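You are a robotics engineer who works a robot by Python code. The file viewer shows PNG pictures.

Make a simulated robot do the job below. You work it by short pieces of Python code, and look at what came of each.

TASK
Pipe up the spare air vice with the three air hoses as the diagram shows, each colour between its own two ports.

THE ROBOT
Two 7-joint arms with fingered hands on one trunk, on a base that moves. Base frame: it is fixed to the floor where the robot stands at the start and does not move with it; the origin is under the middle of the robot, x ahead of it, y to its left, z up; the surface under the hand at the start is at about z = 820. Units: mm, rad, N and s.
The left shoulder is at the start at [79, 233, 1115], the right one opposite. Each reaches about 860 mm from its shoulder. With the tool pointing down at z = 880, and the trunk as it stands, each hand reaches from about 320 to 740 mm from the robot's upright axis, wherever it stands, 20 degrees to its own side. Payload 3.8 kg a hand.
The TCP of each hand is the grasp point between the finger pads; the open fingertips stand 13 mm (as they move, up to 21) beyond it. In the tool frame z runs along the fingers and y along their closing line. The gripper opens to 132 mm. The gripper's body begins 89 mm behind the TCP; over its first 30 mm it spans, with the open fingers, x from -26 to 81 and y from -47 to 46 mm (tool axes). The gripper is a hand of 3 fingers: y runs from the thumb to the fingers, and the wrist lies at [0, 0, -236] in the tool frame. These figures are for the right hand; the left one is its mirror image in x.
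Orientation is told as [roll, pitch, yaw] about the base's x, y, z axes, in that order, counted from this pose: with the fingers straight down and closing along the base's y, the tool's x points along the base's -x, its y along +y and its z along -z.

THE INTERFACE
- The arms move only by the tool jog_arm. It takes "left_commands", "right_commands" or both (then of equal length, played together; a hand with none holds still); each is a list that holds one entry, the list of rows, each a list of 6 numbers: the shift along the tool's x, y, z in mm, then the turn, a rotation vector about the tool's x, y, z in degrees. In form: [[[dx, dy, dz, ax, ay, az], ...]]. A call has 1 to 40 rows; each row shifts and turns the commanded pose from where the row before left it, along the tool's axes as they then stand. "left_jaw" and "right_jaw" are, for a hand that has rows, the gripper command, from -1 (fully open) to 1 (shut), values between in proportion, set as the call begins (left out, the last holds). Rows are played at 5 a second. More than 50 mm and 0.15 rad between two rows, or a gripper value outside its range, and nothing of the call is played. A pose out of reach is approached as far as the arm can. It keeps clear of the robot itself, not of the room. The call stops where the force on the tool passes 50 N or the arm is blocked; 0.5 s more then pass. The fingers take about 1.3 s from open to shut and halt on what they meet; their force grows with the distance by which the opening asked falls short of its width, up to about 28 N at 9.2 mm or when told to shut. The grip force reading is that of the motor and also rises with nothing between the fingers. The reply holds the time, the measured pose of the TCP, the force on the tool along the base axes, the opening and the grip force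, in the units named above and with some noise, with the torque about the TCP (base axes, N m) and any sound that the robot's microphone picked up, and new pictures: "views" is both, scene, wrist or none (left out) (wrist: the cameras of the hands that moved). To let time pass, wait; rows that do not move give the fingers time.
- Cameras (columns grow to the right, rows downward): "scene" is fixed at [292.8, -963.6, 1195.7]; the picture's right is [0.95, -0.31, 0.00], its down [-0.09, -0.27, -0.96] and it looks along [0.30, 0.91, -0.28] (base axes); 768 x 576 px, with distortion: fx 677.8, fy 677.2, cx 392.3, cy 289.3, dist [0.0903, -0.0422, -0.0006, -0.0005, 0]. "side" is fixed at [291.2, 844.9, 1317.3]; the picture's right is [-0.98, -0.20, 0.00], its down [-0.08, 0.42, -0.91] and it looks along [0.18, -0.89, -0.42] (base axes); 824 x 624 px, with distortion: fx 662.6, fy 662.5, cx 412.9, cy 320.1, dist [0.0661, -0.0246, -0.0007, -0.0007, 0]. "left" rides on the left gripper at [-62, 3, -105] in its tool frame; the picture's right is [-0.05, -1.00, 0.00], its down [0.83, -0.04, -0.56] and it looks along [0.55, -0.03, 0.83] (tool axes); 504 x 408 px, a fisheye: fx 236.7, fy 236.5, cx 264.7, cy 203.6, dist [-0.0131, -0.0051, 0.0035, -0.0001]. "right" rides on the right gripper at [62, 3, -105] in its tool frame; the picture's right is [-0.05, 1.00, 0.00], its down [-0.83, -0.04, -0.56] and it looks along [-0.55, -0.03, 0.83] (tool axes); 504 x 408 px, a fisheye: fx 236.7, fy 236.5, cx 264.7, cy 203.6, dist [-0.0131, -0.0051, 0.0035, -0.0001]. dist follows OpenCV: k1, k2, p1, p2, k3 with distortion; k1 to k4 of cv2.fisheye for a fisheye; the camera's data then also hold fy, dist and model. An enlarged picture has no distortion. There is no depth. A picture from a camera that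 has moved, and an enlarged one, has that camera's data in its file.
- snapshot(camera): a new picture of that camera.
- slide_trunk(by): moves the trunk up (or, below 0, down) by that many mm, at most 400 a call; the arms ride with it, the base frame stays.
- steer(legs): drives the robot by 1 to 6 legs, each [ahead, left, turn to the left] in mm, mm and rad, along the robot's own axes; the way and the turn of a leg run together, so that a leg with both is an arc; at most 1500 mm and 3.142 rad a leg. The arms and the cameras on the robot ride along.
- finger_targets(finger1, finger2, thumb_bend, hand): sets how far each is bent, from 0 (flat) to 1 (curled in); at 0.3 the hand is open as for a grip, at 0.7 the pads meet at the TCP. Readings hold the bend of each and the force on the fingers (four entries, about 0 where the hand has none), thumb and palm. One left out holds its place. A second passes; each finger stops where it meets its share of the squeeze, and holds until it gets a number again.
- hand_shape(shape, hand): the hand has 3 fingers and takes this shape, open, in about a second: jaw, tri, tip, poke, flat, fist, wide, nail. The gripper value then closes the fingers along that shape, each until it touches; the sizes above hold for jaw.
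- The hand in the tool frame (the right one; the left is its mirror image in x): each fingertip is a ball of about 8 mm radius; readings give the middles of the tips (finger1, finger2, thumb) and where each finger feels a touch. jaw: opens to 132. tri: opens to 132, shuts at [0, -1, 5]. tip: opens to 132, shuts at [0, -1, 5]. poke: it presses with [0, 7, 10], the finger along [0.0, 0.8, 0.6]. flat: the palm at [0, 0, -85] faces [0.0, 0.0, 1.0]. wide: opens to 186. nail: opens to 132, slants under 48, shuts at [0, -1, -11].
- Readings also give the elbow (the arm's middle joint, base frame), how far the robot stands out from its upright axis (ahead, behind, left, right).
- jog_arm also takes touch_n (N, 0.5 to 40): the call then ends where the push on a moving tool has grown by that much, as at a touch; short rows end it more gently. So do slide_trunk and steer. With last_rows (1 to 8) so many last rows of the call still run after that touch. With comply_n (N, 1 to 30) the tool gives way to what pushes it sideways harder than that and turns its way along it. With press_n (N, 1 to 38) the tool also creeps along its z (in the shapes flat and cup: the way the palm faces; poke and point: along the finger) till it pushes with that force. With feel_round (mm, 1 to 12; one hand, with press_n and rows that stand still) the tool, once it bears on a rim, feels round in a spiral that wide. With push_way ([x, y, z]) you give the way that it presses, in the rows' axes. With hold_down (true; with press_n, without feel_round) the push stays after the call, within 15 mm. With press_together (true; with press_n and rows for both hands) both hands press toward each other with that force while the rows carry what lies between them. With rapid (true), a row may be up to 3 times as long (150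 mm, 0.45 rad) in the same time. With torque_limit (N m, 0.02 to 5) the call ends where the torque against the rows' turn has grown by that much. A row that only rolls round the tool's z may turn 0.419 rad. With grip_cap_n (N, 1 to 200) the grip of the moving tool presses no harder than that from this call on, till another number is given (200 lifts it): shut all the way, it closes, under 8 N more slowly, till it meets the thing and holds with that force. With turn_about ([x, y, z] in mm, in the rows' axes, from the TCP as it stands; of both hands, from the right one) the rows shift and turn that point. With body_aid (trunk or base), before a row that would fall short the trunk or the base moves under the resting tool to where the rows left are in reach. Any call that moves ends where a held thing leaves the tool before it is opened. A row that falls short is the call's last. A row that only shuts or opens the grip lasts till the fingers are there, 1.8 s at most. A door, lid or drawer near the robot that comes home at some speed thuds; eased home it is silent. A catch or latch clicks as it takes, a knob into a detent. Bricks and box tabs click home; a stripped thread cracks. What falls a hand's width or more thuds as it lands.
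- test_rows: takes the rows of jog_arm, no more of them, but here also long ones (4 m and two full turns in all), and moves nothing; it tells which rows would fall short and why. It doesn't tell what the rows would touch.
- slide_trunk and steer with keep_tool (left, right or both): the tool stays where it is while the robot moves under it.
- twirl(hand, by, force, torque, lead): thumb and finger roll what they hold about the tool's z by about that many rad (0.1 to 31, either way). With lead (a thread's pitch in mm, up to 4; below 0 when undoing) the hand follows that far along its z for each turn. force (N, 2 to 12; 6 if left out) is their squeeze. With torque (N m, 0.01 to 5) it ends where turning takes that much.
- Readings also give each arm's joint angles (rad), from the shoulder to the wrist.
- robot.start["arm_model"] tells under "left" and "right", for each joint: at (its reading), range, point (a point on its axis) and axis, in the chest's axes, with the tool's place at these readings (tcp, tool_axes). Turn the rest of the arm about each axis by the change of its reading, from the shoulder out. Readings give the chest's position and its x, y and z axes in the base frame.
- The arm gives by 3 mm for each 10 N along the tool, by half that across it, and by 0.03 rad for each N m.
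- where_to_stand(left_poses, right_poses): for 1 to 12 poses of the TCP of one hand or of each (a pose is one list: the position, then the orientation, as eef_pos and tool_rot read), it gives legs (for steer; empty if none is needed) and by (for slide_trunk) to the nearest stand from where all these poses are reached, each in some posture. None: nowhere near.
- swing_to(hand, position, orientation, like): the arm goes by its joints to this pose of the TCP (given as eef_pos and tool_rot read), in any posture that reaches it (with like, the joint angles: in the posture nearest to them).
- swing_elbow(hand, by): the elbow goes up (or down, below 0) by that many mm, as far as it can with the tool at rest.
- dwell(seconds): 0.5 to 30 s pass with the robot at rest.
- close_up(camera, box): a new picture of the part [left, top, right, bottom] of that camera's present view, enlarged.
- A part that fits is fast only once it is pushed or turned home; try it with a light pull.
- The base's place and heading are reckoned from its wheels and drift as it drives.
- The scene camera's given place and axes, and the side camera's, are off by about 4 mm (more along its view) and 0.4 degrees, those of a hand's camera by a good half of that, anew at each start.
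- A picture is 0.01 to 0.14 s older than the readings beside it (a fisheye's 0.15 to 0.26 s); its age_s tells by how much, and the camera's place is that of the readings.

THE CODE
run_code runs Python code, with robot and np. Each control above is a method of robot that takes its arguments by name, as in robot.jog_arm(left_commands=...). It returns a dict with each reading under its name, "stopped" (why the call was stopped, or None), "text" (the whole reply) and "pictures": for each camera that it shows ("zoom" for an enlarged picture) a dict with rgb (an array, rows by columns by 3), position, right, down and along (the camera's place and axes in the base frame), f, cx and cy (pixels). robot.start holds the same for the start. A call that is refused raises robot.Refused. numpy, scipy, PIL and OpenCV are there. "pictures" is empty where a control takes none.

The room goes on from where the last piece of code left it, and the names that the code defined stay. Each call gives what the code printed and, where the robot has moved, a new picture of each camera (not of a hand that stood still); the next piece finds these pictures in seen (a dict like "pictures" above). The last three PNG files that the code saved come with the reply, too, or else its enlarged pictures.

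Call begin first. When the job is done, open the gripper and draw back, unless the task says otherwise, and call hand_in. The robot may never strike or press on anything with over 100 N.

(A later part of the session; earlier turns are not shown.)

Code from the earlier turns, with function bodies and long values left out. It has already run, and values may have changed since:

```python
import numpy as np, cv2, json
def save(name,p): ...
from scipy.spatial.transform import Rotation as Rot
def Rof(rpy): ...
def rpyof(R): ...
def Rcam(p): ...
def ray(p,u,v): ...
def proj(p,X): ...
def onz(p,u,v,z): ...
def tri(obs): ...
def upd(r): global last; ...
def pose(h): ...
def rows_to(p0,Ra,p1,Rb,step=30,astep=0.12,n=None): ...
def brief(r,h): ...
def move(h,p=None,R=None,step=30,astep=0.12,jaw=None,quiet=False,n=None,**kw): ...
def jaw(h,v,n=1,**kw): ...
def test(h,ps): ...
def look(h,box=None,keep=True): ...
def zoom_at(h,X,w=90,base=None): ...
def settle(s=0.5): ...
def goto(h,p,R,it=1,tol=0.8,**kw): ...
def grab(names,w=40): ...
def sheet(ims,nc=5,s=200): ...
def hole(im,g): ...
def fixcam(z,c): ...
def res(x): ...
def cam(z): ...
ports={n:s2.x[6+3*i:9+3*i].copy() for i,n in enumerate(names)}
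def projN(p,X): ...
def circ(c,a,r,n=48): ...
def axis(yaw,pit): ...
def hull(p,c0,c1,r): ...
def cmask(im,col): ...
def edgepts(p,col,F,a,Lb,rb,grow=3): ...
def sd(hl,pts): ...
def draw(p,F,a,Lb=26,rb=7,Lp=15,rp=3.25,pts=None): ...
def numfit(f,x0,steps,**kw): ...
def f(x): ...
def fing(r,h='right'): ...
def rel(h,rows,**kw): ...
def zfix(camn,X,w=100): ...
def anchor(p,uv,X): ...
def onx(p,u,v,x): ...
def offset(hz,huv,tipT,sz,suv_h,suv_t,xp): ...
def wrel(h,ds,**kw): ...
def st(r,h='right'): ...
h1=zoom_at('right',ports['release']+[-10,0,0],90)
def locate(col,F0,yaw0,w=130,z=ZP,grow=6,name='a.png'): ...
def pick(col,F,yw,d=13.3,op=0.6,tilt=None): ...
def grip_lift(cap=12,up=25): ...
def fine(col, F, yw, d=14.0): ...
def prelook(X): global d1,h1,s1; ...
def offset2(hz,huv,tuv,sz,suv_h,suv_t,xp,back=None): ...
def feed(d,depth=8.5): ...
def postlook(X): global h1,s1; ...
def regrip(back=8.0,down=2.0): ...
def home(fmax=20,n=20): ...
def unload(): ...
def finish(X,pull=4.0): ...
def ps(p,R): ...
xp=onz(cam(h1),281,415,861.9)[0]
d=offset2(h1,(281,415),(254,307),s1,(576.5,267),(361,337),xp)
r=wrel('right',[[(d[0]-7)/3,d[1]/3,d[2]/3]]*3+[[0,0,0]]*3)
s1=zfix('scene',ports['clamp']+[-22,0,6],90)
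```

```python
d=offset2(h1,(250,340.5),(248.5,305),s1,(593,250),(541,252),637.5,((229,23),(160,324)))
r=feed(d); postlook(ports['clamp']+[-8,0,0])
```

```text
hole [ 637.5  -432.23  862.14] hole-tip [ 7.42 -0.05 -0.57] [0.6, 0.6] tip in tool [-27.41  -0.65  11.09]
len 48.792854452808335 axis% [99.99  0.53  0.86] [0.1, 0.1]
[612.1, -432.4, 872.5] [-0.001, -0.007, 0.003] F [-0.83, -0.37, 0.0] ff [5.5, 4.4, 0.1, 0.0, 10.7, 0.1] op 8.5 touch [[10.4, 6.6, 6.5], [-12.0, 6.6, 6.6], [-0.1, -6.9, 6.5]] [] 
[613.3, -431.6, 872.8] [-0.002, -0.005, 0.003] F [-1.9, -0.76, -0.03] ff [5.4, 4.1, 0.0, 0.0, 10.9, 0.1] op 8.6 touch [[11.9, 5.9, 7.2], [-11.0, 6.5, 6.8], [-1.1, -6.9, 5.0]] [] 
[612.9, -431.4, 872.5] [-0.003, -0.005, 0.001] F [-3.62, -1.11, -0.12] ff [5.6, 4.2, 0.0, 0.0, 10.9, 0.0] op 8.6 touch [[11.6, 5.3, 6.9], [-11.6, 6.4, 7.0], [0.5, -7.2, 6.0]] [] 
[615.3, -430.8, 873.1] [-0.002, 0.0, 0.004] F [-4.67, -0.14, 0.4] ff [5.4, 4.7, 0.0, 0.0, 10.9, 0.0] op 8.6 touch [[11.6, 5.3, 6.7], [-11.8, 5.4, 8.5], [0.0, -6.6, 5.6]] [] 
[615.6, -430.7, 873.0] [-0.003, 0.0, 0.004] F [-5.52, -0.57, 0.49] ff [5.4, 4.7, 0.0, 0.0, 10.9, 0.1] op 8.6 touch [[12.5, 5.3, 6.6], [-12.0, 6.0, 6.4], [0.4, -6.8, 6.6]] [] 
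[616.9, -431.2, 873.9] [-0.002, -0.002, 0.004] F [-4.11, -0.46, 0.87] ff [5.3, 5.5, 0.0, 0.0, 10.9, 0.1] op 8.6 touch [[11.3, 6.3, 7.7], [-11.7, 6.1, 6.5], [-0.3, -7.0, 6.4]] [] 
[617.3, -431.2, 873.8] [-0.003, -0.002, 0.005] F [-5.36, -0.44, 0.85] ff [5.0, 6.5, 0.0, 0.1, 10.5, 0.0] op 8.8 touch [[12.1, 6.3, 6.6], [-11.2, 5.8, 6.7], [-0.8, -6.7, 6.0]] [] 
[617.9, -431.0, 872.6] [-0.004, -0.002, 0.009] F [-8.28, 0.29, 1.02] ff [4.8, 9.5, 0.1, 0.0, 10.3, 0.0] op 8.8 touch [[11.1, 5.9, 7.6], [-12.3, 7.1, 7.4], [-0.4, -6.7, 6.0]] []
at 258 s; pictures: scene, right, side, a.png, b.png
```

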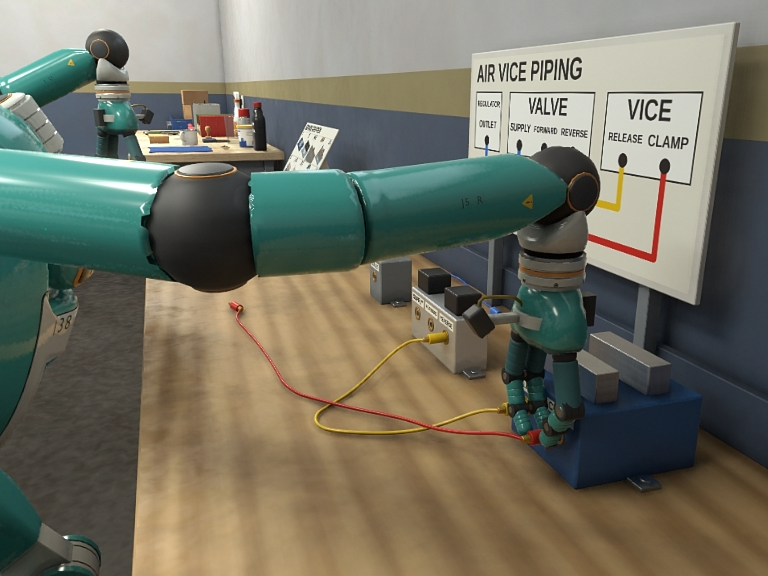

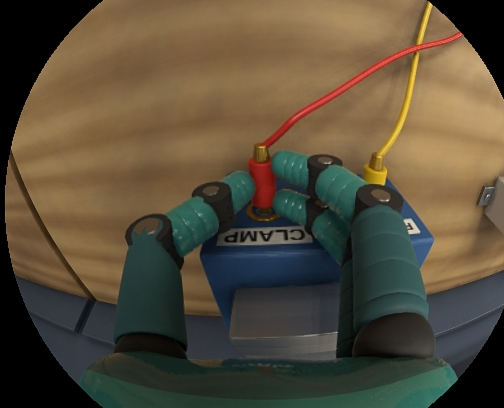

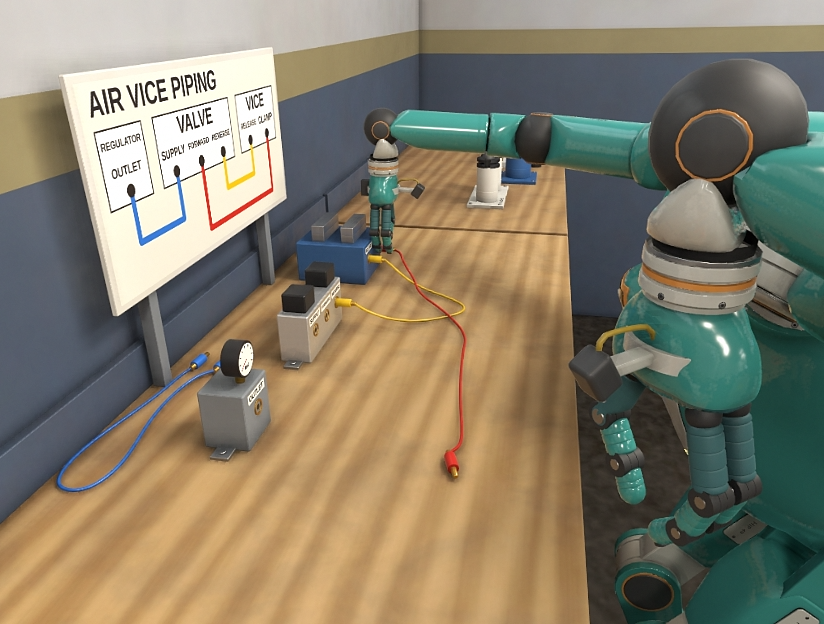

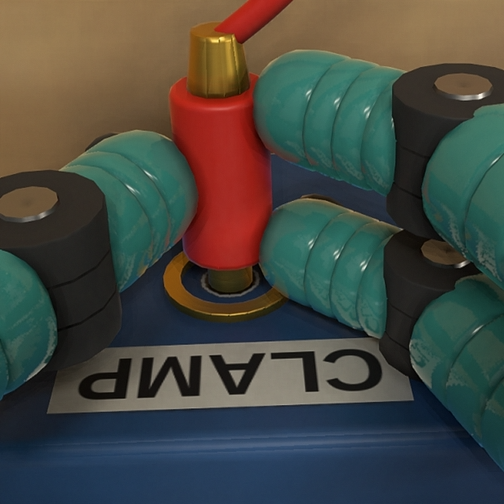

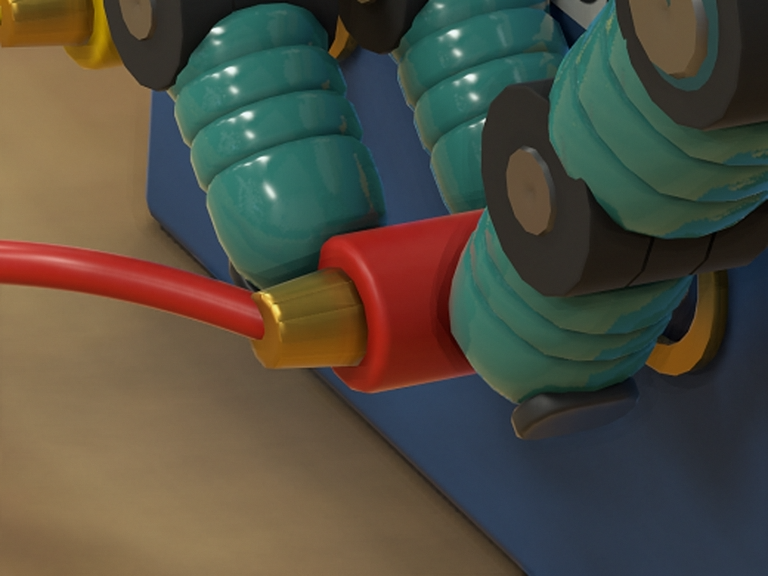

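```python
regrip(back=7.5,down=4.0)
r=wrel('right',[[0,0,0]]*3); st(r)
postlook(ports['clamp']+[-8,0,0])
```

```text
[617.5, -430.8, 872.7] [-0.001, -0.007, 0.004] F [-1.67, -0.31, 0.24] ff [4.7, 7.1, 0.1, 0.1, 10.1, 0.1] op 8.8 touch [[11.1, 6.7, 7.1], [-12.5, 6.7, 7.0], [-0.6, -7.1, 6.2]] [] 
[617.4, -430.6, 872.9] [-0.001, -0.007, 0.004] F [-1.82, -0.32, 0.22] ff [0.1, 1.8, 0.0, 0.0, 0.0, 0.0] op 20.5 touch [None, [-19.1, 38.3, -18.0], None] [] 
[609.2, -431.5, 871.0] [-0.001, -0.005, 0.003] F [-0.04, 0.06, 0.09] ff [0.0, 0.0, 0.0, 0.0, 0.0, 0.0] op 21.3 touch None [] 
[609.0, -431.5, 869.2] [-0.001, -0.005, 0.003] F [-0.33, 0.65, 0.37] ff [2.6, 6.1, 0.0, 0.0, 13.9, 0.0] op 7.1 touch [[10.0, 0.3, 5.9], [-12.2, 4.9, 4.2], [-0.2, -9.4, 4.1]] [] 
[[12.0, 6.9, 6.4], [-11.8, 10.6, 5.2], [-0.1, -15.9, 4.2]]
[609.1, -431.5, 869.2] [-0.001, -0.005, 0.003] F [-0.6, 0.14, 0.23] ff [2.7, 5.9, 0.0, 0.1, 14.1, 0.1] op 7.1 touch [[9.8, 0.4, 6.0], [-12.9, 4.9, 4.1], [0.2, -8.3, 4.6]] []
at 268 s; pictures: scene, right, side, c.png, a.png, b.png
```

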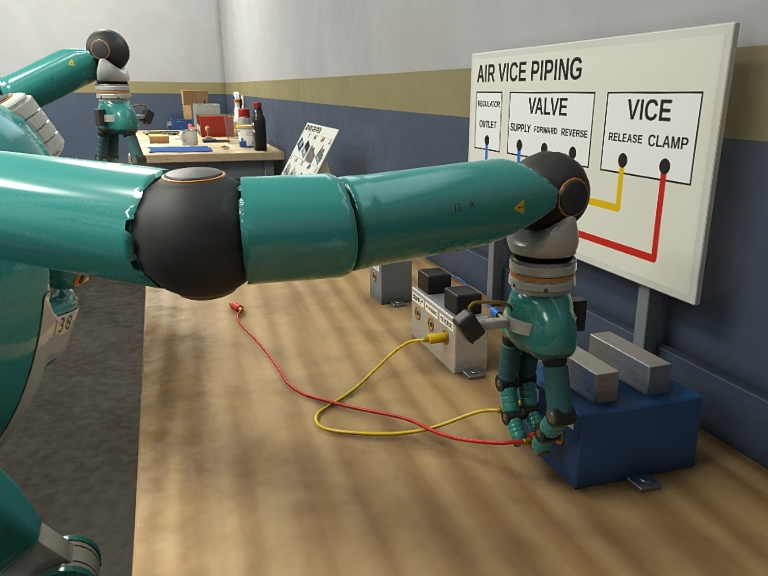

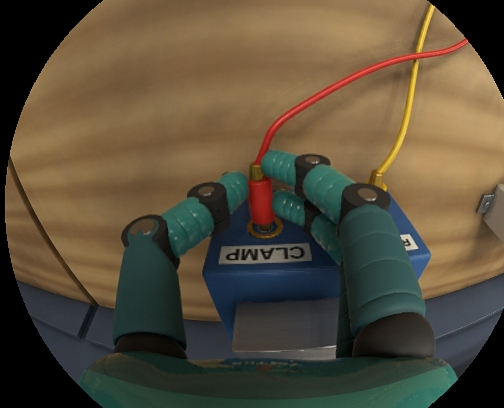

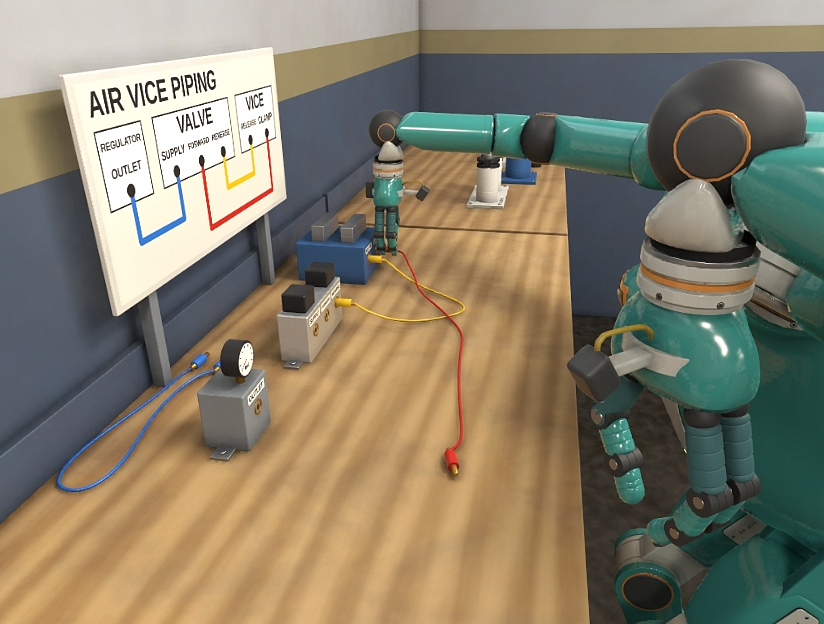

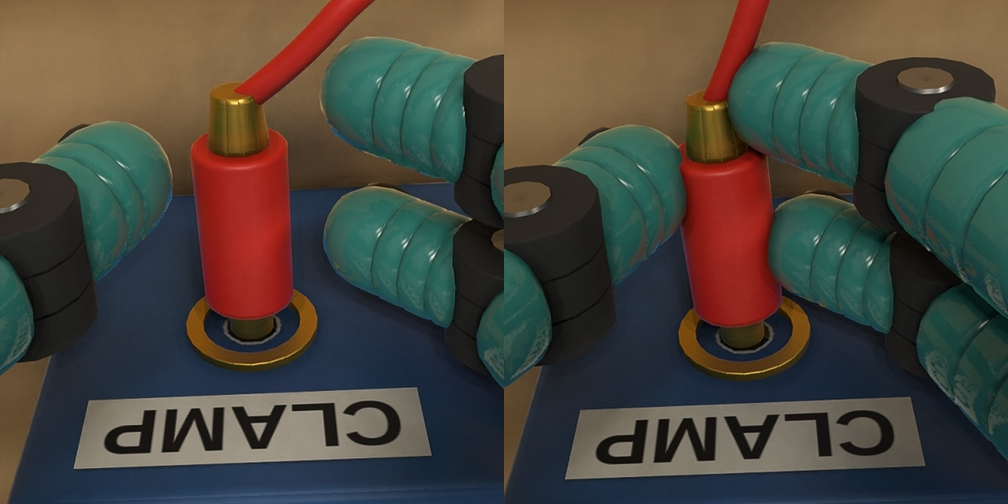

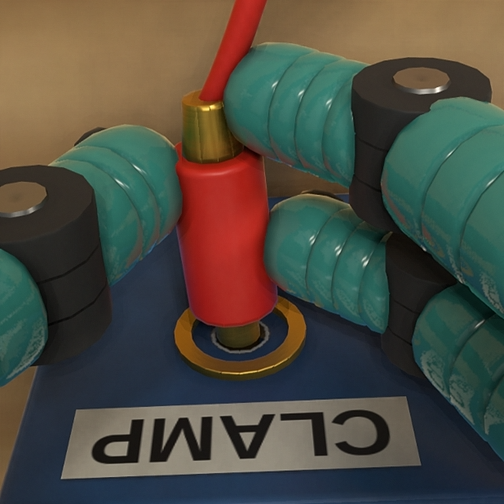

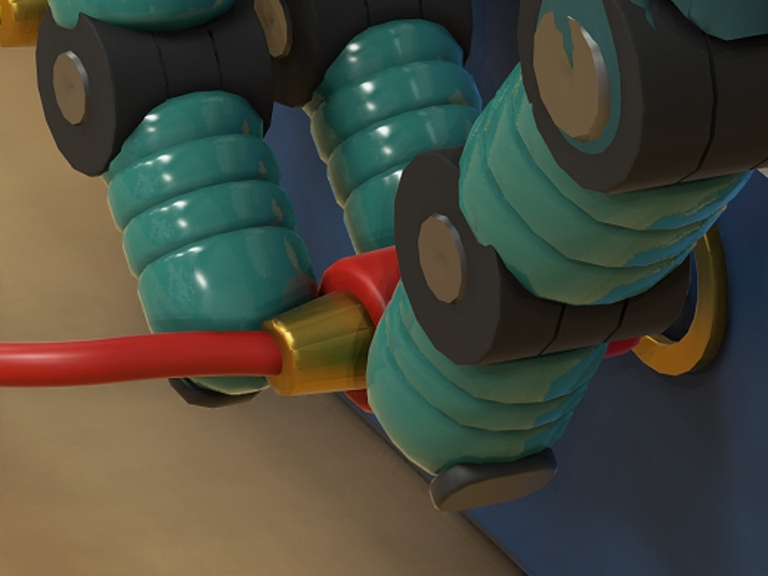

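```python
def swing(rv,ahead=30):
    p0,Ra=pose('right'); c=p0+Ra@np.array([-ahead,-1,5.]); Q=Rot.from_rotvec(rv).as_matrix()
    rows=rows_to(p0,Ra,c+Q@(p0-c),Q@Ra,n=2)
    r=upd(robot.jog_arm(right_commands=[rows+[[0]*6]*3])); st(r)
swing([0,0.035,-0.05])
print(home()); postlook(ports['clamp']+[-8,0,0])
```

```text
[609.4, -430.0, 870.4] [0.0, 0.035, -0.046] F [0.17, 0.0, 0.15] ff [2.5, 6.5, 0.0, 0.0, 14.3, 0.0] op 7.1 touch [[10.2, 0.0, 5.5], [-12.2, 4.7, 3.1], [-0.3, -9.0, 4.4]] [] 
[609.9, -431.1, 870.4] [-0.002, 0.036, -0.048] F [-3.46, 1.04, 0.52] ff [2.5, 7.4, 0.1, 0.0, 14.0, 0.0] op 7.1 touch [[9.7, -0.3, 5.9], [-11.9, 5.7, 3.9], [1.2, -9.6, 3.8]] [] 
[610.2, -431.0, 870.5] [-0.002, 0.036, -0.048] F [-4.35, 0.91, 0.64] ff [2.6, 7.2, 0.0, 0.1, 14.1, 0.1] op 7.1 touch [[9.9, -0.4, 6.4], [-11.5, 6.1, 3.6], [1.2, -9.5, 3.8]] [] 
[610.3, -430.9, 871.5] [-0.001, 0.039, -0.047] F [-6.82, 0.79, 1.01] ff [2.8, 7.5, 0.0, 0.0, 13.9, 0.0] op 7.0 touch [[10.0, 0.4, 6.2], [-12.2, 6.1, 4.2], [1.3, -9.9, 4.2]] [] 
[610.6, -431.1, 871.4] [-0.001, 0.04, -0.047] F [-7.27, 1.07, 0.74] ff [3.1, 7.7, 0.0, 0.0, 13.7, 0.0] op 7.0 touch [[10.1, 0.9, 6.8], [-11.7, 5.3, 3.5], [1.5, -9.0, 4.4]] [] 
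[610.3, -431.0, 870.6] [-0.004, 0.042, -0.047] F [-10.18, 1.58, 1.18] ff [3.8, 7.9, 0.0, 0.1, 13.8, 0.1] op 7.0 touch [[9.8, 0.6, 5.8], [-11.7, 6.4, 3.8], [1.2, -9.0, 4.0]] [] 
[612.4, -431.5, 870.8] [-0.003, 0.043, -0.047] F [-11.8, 1.6, 1.25] ff [4.4, 7.8, 0.1, 0.0, 13.7, 0.0] op 7.0 touch [[8.9, 1.3, 5.8], [-11.8, 5.7, 3.9], [0.8, -8.6, 3.5]] [] 
[612.7, -431.5, 870.8] [-0.003, 0.043, -0.047] F [-13.17, 1.23, 1.59] ff [4.9, 7.8, 0.0, 0.1, 13.7, 0.0] op 7.0 touch [[8.6, 1.1, 6.4], [-12.3, 5.8, 5.2], [2.3, -9.4, 3.6]] [] 
[614.6, -430.9, 870.6] [-0.003, 0.045, -0.048] F [-14.02, 0.66, 1.14] ff [5.1, 7.3, 0.1, 0.0, 13.9, 0.1] op 7.0 touch [[8.8, 1.2, 6.2], [-12.3, 5.7, 3.9], [1.0, -8.8, 4.3]] [] 
[612.7, -431.7, 870.1] [-0.003, 0.045, -0.048] F [-14.92, 1.02, 1.18] ff [6.0, 7.6, 0.0, 0.0, 13.6, 0.0] op 7.0 touch [[9.7, 0.6, 6.2], [-11.5, 6.2, 4.0], [1.1, -8.8, 4.9]] [] 
[615.2, -430.2, 870.1] [-0.003, 0.043, -0.048] F [-14.92, 0.33, 1.23] ff [5.9, 9.9, 0.0, 0.0, 14.1, 0.0] op 7.0 touch [[8.5, 1.0, 5.3], [-12.6, 4.7, 4.5], [0.1, -9.4, 3.0]] [] 
[615.6, -430.4, 870.1] [-0.004, 0.042, -0.042] F [-16.52, 0.28, 1.08] ff [6.3, 11.8, 0.0, 0.0, 13.8, 0.0] op 7.0 touch [[8.7, 1.1, 6.4], [-12.3, 5.9, 3.8], [-0.1, -9.0, 4.3]] [] 
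[616.2, -430.9, 869.0] [-0.004, 0.043, -0.04] F [-19.87, 0.29, 1.23] ff [6.6, 14.8, 0.0, 0.1, 13.9, 0.1] op 7.0 touch [[9.0, 0.6, 5.7], [-18.0, 35.8, -29.3], [0.6, -9.8, 3.5]] [] 
[616.6, -431.0, 868.9] [-0.003, 0.041, -0.034] F [-22.8, 0.45, 1.42] ff [6.2, 18.1, 0.0, 0.0, 13.8, 0.0] op 7.0 touch [[9.5, 1.5, 6.1], [-18.7, 36.4, -28.8], [0.4, -9.8, 4.5]] ['heard: snap'] 
True
at 284 s; pictures: scene, right, side, a.png, b.png
```

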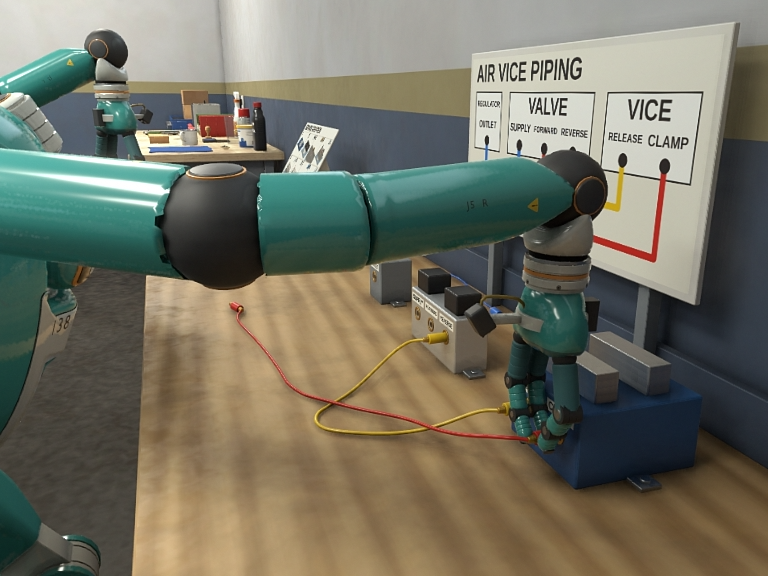

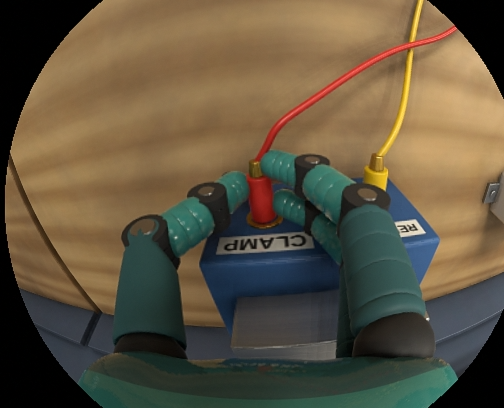

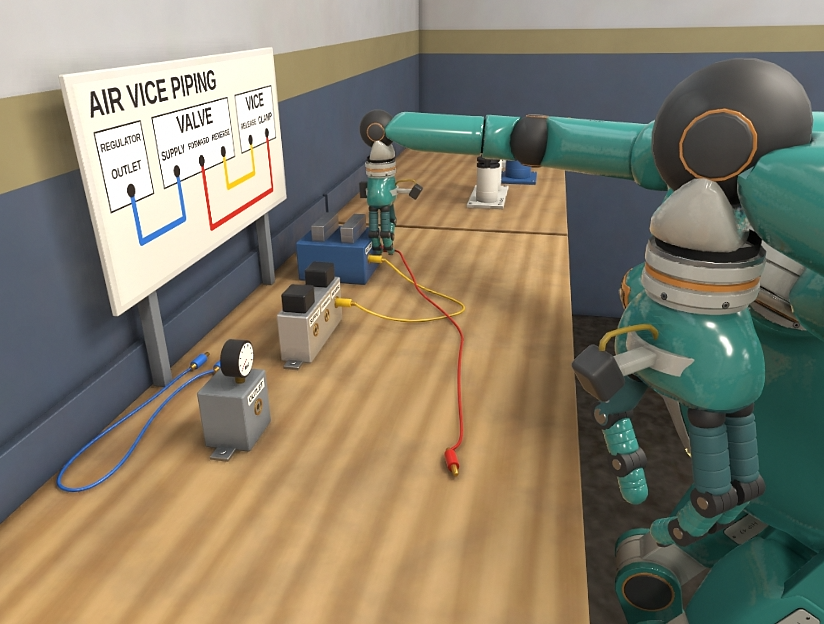

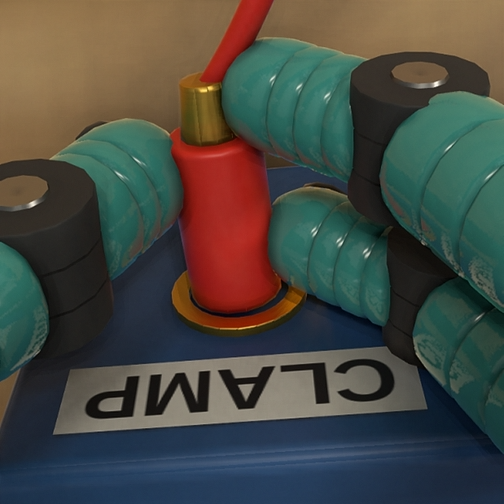

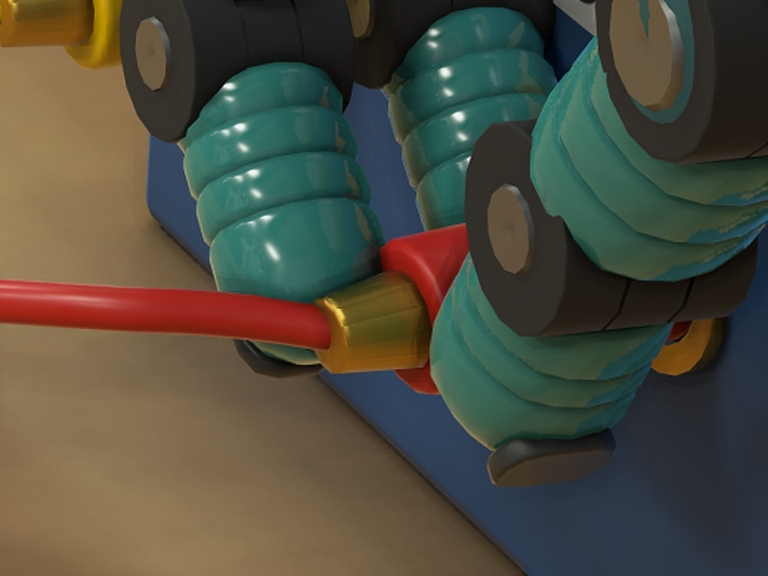

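```python
ports['clamp_now']=np.array([637.5,-432.2,862])
finish(ports['clamp']+[0,0,0],pull=3)
```

```text
[616.0, -429.3, 870.1] [-0.002, 0.031, -0.042] F [0.16, -0.99, -0.32] ff [4.7, 9.5, 0.0, 0.0, 14.7, 0.0] op 7.0 touch [[10.4, 1.3, 5.9], [-11.3, 4.9, 3.8], [-0.2, -8.6, 3.5]] [] 
[615.6, -428.9, 870.5] [-0.002, 0.029, -0.048] F [4.83, -1.43, -1.76] ff [4.1, 7.9, 0.0, 0.1, 15.2, 0.0] op 6.8 touch [[10.0, 0.5, 6.0], [-11.4, 4.9, 5.0], [0.0, -8.8, 4.1]] [] 
[615.7, -428.9, 870.4] [-0.001, 0.032, -0.046] F [3.12, -1.16, -0.14] ff [4.1, 8.2, 0.0, 0.0, 15.4, 0.1] op 6.9 touch [[9.9, 0.7, 6.0], [-11.7, 4.2, 5.4], [-0.7, -9.2, 4.0]] [] 
[614.2, -429.0, 870.6] [-0.001, 0.033, -0.046] F [0.37, -0.48, -0.12] ff [0.0, 0.6, 0.0, 0.0, 0.0, 0.0] op 25.1 touch [None, [-20.7, 42.3, -30.4], None] [] 
[604.5, -430.1, 903.7] [-0.002, 0.034, -0.047] F [0.12, -0.04, 0.47] ff [0.1, 0.0, 0.0, 0.0, 0.1, 0.0] op 25.1 touch None []
at 295 s; pictures: scene, right, side, a.png, b.png, c.png
```

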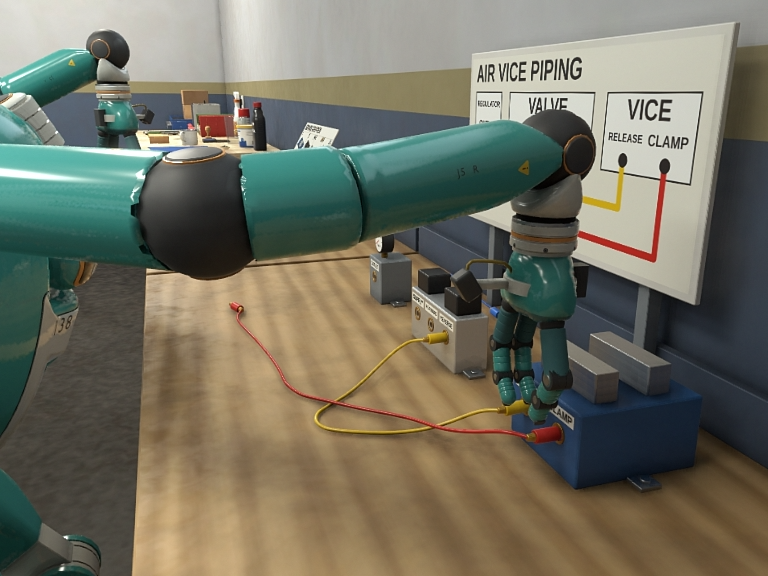

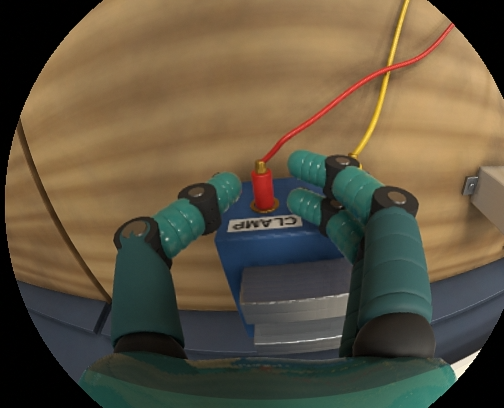

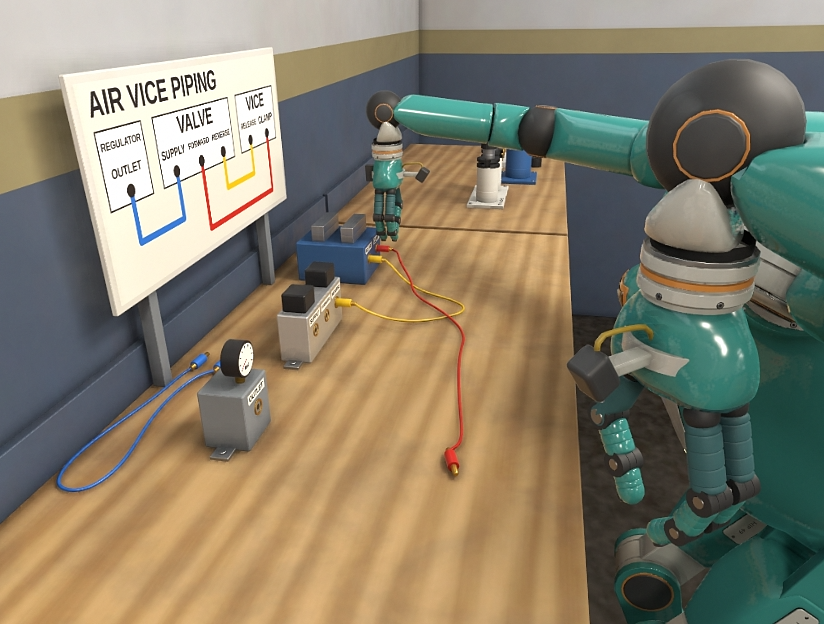

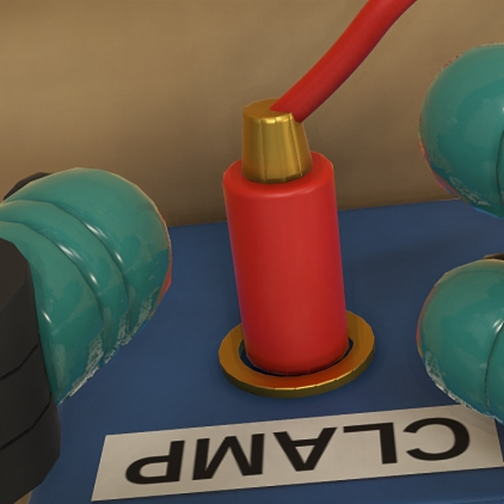

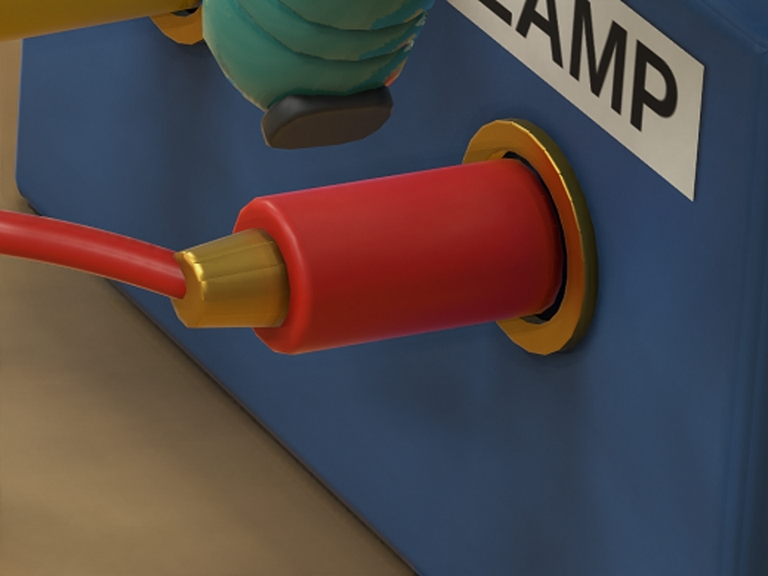

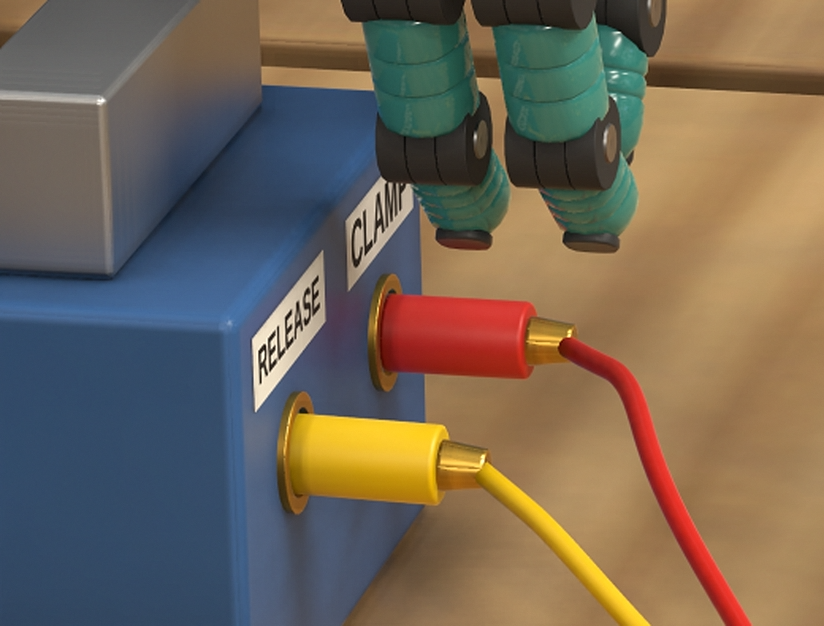

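```python
Rh=Rof([0,-0.05,0.04])
goto('right',[604,-430.5,890],Rh,it=0,jaw=0.66)
goto('right',[612,-430.5,875],Rh,it=0,step=5)
r=move('right',[615,-430.5,870],Rh,step=1.5,touch_n=4)
r=jaw('right',1,n=5,grip_cap_n=14); st(r); print(r['right_fingertips'])
postlook(ports['clamp']+[-8,0,0])
```

```text
right t 296.3 pos [603.1, -429.8, 889.4] rot [0.001, -0.051, 0.042] F [-0.2, 1.1, 0.1] open 23.7 gf 0.0 stop None
right t 298.0 pos [610.8, -430.6, 874.1] rot [0.001, -0.051, 0.042] F [0.6, -0.5, 0.1] open 23.7 gf 0.1 stop None
right t 299.1 pos [614.5, -429.4, 871.5] rot [0.001, -0.051, 0.042] F [0.1, 0.2, 1.1] open 23.7 gf 0.1 stop None
[614.2, -429.7, 871.7] [0.001, -0.051, 0.04] F [-0.28, 0.49, 0.37] ff [1.7, 5.2, 0.1, 0.0, 12.3, 0.0] op 6.9 touch [[11.5, -0.3, 7.0], [-12.3, 2.8, 5.7], [-0.3, -11.1, 6.1]] [] 
[[12.6, 6.0, 5.8], [-11.6, 8.6, 4.2], [0.1, -16.5, 4.0]]
at 301 s; pictures: scene, right, side, a.png, b.png
```

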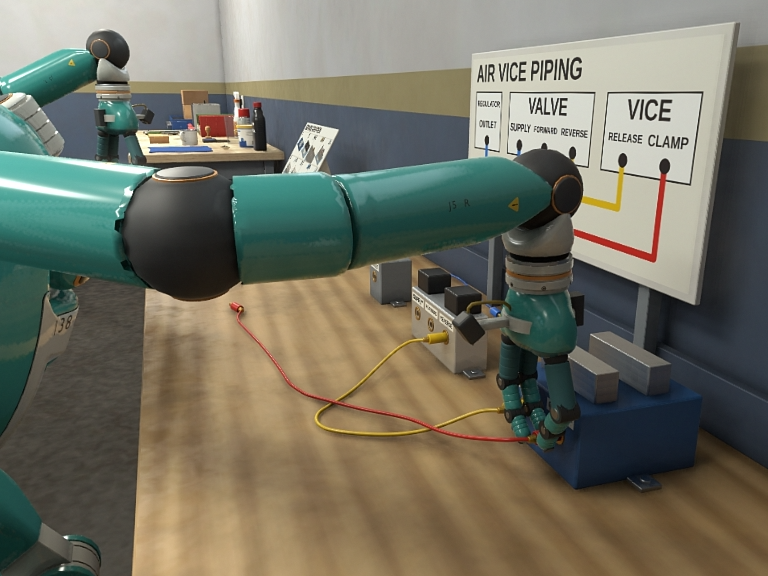

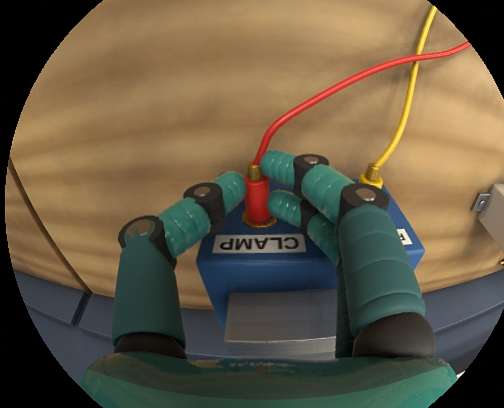

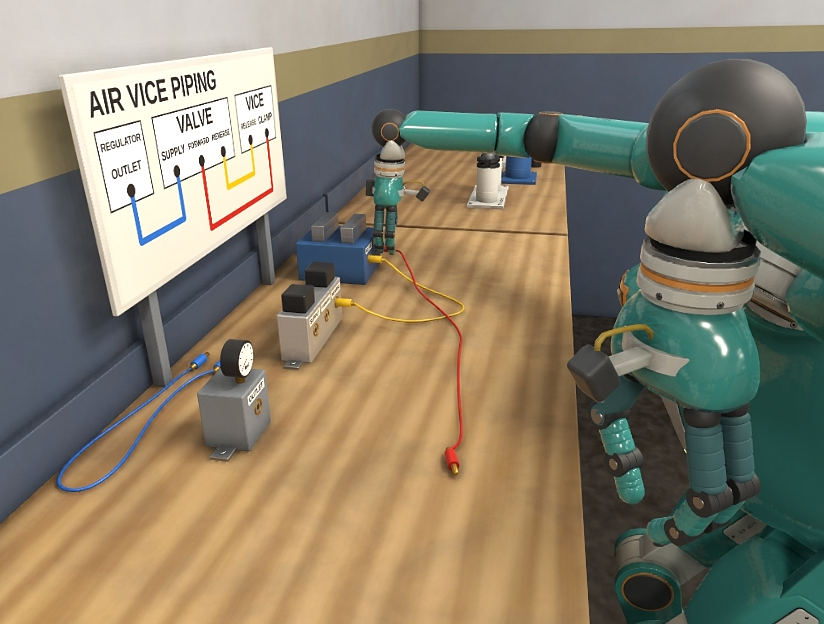

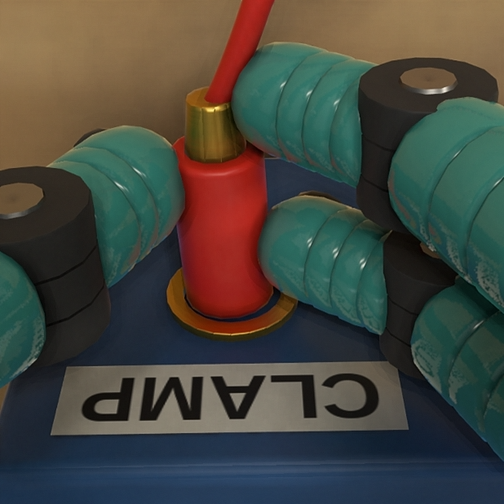

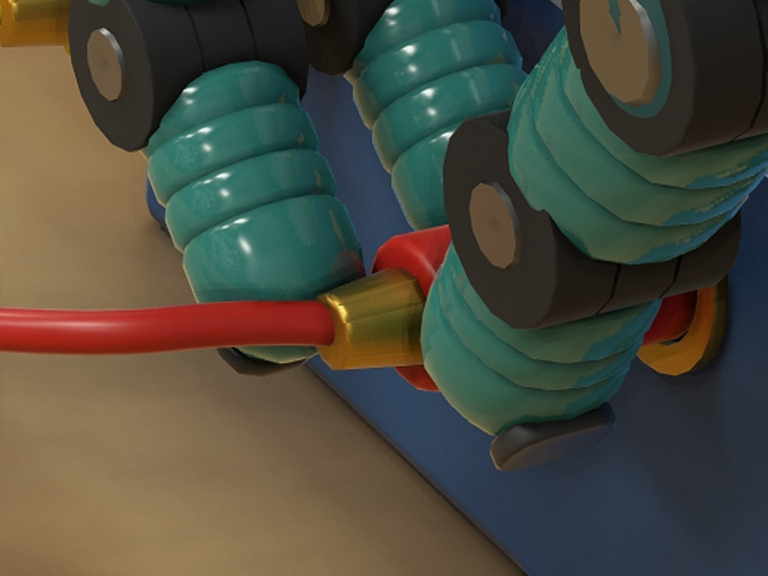

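```python
r=wrel('right',[[0,0.6,0]]+[[0,0,0]]*2)
print(home(fmax=17,n=12))
finish(ports['clamp'],pull=2.5)
```

```text
[614.5, -429.3, 871.5] [0.0, -0.049, 0.04] F [-4.19, 0.83, 0.76] ff [1.9, 6.1, 0.0, 0.0, 13.2, 0.0] op 6.9 touch [[10.8, -0.1, 7.8], [-11.5, 2.9, 5.9], [0.2, -11.4, 5.9]] [] 
[614.5, -429.4, 871.3] [0.0, -0.049, 0.04] F [-5.47, 1.05, 2.18] ff [2.0, 6.6, 0.0, 0.0, 13.6, 0.1] op 6.9 touch [[11.1, 0.2, 5.8], [-11.9, 2.9, 5.5], [-1.0, -11.2, 6.7]] [] 
[614.9, -429.5, 871.2] [0.0, -0.047, 0.04] F [-7.49, 0.95, 2.43] ff [2.0, 6.8, 0.0, 0.0, 13.5, 0.0] op 6.9 touch [[11.2, 0.9, 7.4], [-11.8, 3.0, 5.7], [0.3, -10.4, 6.1]] [] 
[614.6, -430.0, 870.8] [0.0, -0.045, 0.039] F [-10.63, 0.87, 2.52] ff [2.3, 7.1, 0.1, 0.0, 13.1, 0.0] op 6.9 touch [[10.4, 0.3, 7.0], [-12.1, 2.9, 6.2], [0.2, -10.5, 5.5]] [] 
[615.3, -430.3, 871.7] [0.0, -0.043, 0.039] F [-12.39, 1.27, 2.84] ff [2.5, 7.6, 0.0, 0.1, 12.9, 0.1] op 6.9 touch [[11.6, 0.3, 7.6], [-11.6, 2.8, 5.7], [-0.5, -11.2, 6.1]] [] 
[618.0, -430.0, 871.7] [-0.003, -0.043, 0.04] F [-14.29, 1.59, 3.23] ff [6.1, 7.4, 0.1, 0.1, 12.5, 0.0] op 7.0 touch [[8.7, 1.2, 7.6], [-12.3, 3.3, 6.3], [-0.3, -9.8, 6.4]] [] 
[618.3, -430.0, 871.7] [-0.002, -0.041, 0.039] F [-15.58, 3.02, 3.35] ff [7.2, 7.8, 0.1, 0.1, 12.2, 0.1] op 7.0 touch [[8.8, 1.1, 7.1], [-12.4, 3.0, 6.1], [0.0, -10.8, 5.8]] [] 
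[618.3, -430.0, 871.7] [-0.002, -0.041, 0.039] F [-15.95, 2.82, 3.45] ff [7.3, 7.7, 0.1, 0.1, 12.1, 0.0] op 7.0 touch [[9.4, 1.0, 6.8], [-12.2, 3.5, 6.0], [0.4, -10.6, 5.9]] [] 
[618.6, -428.7, 871.6] [-0.002, -0.04, 0.039] F [-18.09, 2.59, 3.62] ff [9.6, 7.6, 0.0, 0.0, 12.4, 0.0] op 7.0 touch [[8.3, 1.6, 7.2], [-11.4, 3.0, 6.6], [0.3, -10.1, 5.9]] [] 
False
[616.5, -428.4, 872.1] [-0.002, -0.052, 0.038] F [-0.85, 0.87, 2.19] ff [6.0, 6.2, 0.0, 0.0, 12.6, 0.1] op 7.0 touch [[10.0, 1.3, 7.1], [-11.4, 2.8, 5.7], [-0.2, -10.3, 5.5]] [] 
[617.5, -429.0, 872.4] [-0.001, -0.053, 0.039] F [3.04, 1.0, 2.35] ff [5.2, 5.9, 0.0, 0.1, 12.8, 0.0] op 7.0 touch [[9.8, 0.1, 7.5], [-11.8, 2.3, 5.8], [0.1, -9.6, 6.6]] [] 
[617.5, -429.0, 872.4] [-0.001, -0.053, 0.039] F [3.32, 0.88, 2.01] ff [5.3, 6.1, 0.0, 0.0, 12.9, 0.1] op 7.0 touch [[10.0, 0.1, 7.0], [-11.3, 3.0, 6.5], [0.3, -10.0, 5.6]] [] 
[618.8, -428.7, 873.4] [-0.001, -0.053, 0.039] F [0.57, 0.04, 0.21] ff [0.1, 0.0, 0.0, 0.0, 0.1, 0.0] op 23.6 touch None [] 
[604.6, -430.7, 903.8] [-0.001, -0.053, 0.039] F [-0.28, 0.12, -0.37] ff [0.0, 0.0, 0.1, 0.0, 0.1, 0.0] op 23.6 touch None []
at 321 s; pictures: scene, right, side, a.png, b.png, c.png
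```

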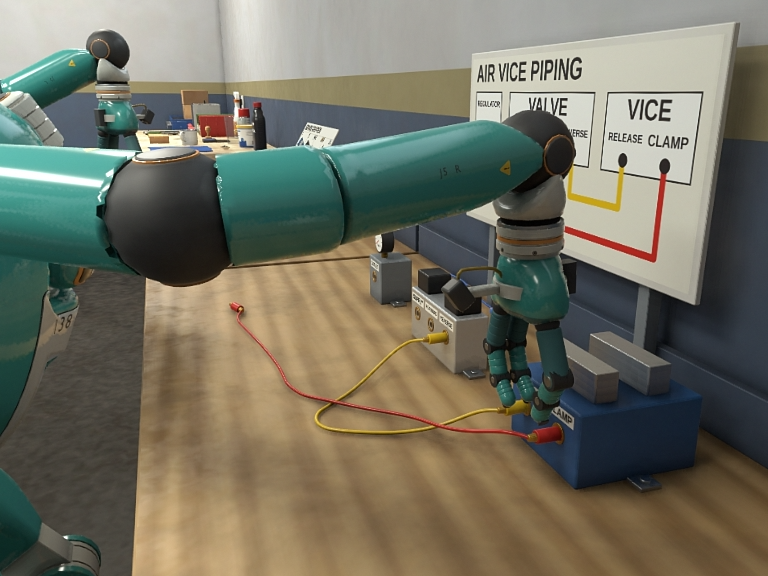

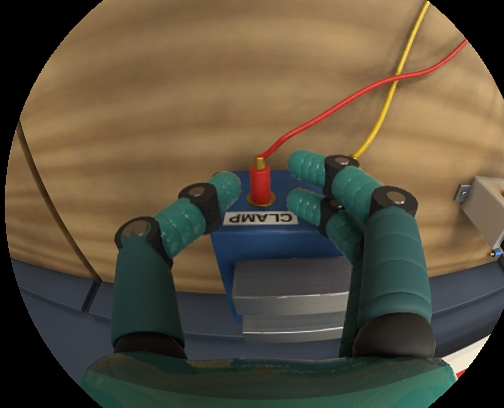

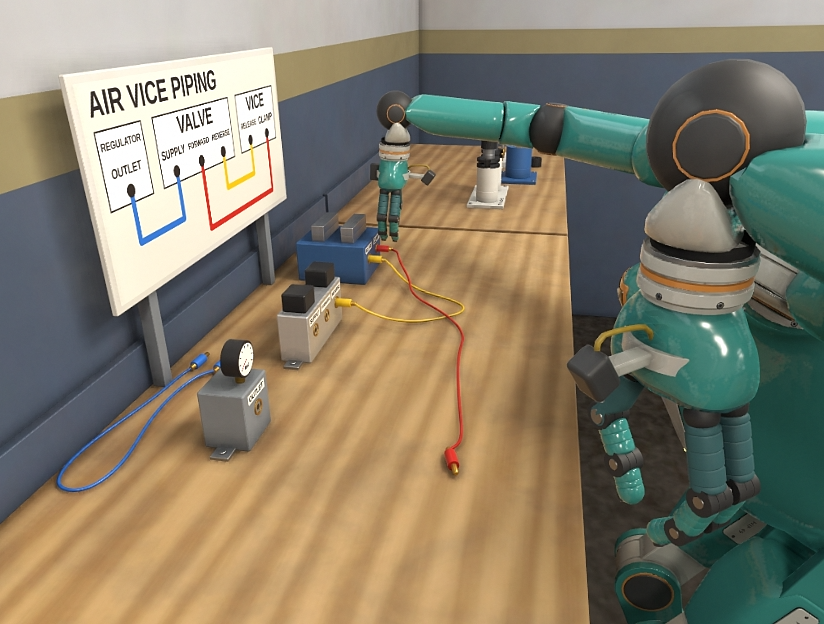

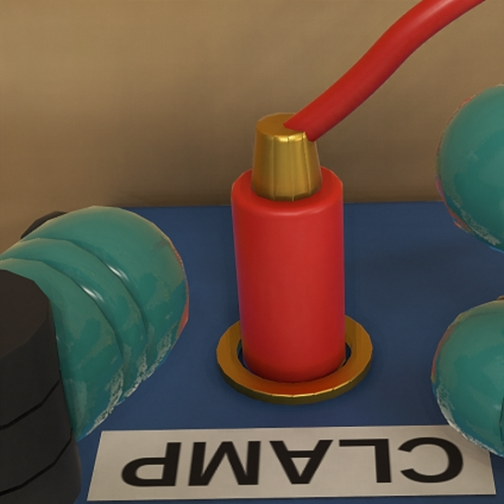

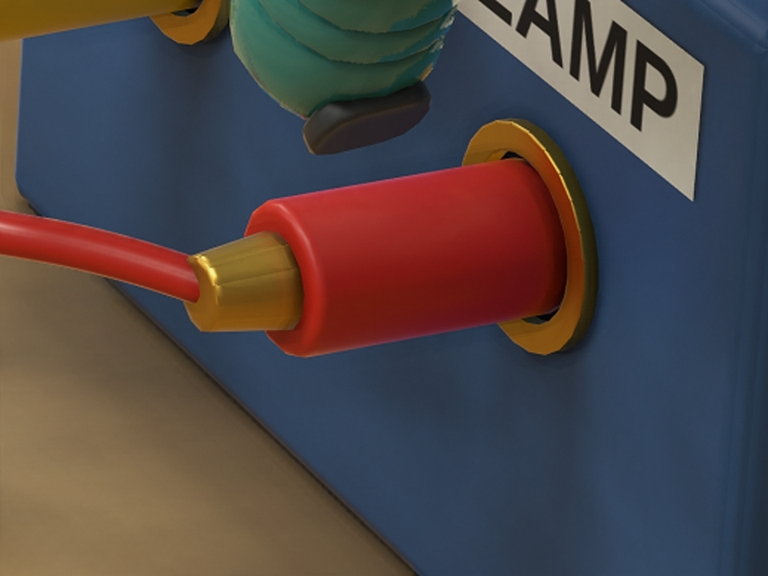

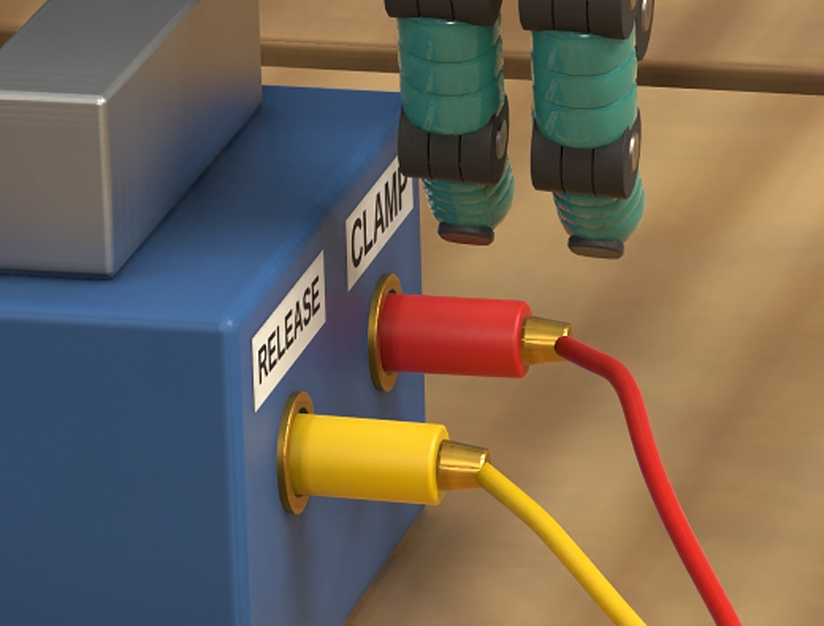

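```python
Dn=seen['side']; t_=onz(Dn,456,473,826); b_=onz(Dn,449,453,826); print(t_,b_,np.arctan2(*(t_-b_)[[1,0]]))
yw0=float(np.arctan2(*(t_-b_)[[1,0]])); Fg=t_-axis(yw0,0)*15+[8,6,0]
print(test('right',[([520,-380,950],Rof([0,0,0])),([440,-50,940],Rof([0,0,1.0])),(Fg+[0,-15,60],Rof([0,0,yw0])),(Fg+[0,-15,8],Rof([0,0,yw0]))]))
goto('right',[540,-400,950],Rof([0,0,0]),it=0,jaw=0.4)
goto('right',[440,-50,940],Rof([0,0,1.0]),it=0)
goto('right',[*(Fg-axis(yw0,0)*15)[:2],885],Rof([0,0,yw0]),it=0)
F,yw=locate('r',Fg,yw0,w=160,grow=14)
```

```text
[365.44 220.42 826.  ] [379.14 184.05 826.  ] 1.9309803359405013
every row is in reach
right fingertips at the last pose, as now bent (base frame): [[365.0, 181.0, 828.0], [357.0, 204.0, 828.0], [400.0, 207.0, 829.0]]
right t 322.6 pos [538.0, -395.9, 951.4] rot [0.001, 0.005, 0.002] F [0.5, -0.5, -0.1] open 38.8 gf 0.1 stop None
right t 325.9 pos [445.1, -53.1, 937.9] rot [-0.005, 0.005, 0.993] F [-1.0, 0.3, -0.1] open 38.8 gf 0.1 stop None
right t 328.6 pos [379.7, 199.0, 883.5] rot [-0.002, -0.002, 1.932] F [-0.3, 0.7, 0.3] open 38.8 gf 0.1 stop None
plug [378.01 210.3  822.1 ] yaw 1.906 res 0.41066044230639526
at 329 s; pictures: scene, right, side, a.png
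```

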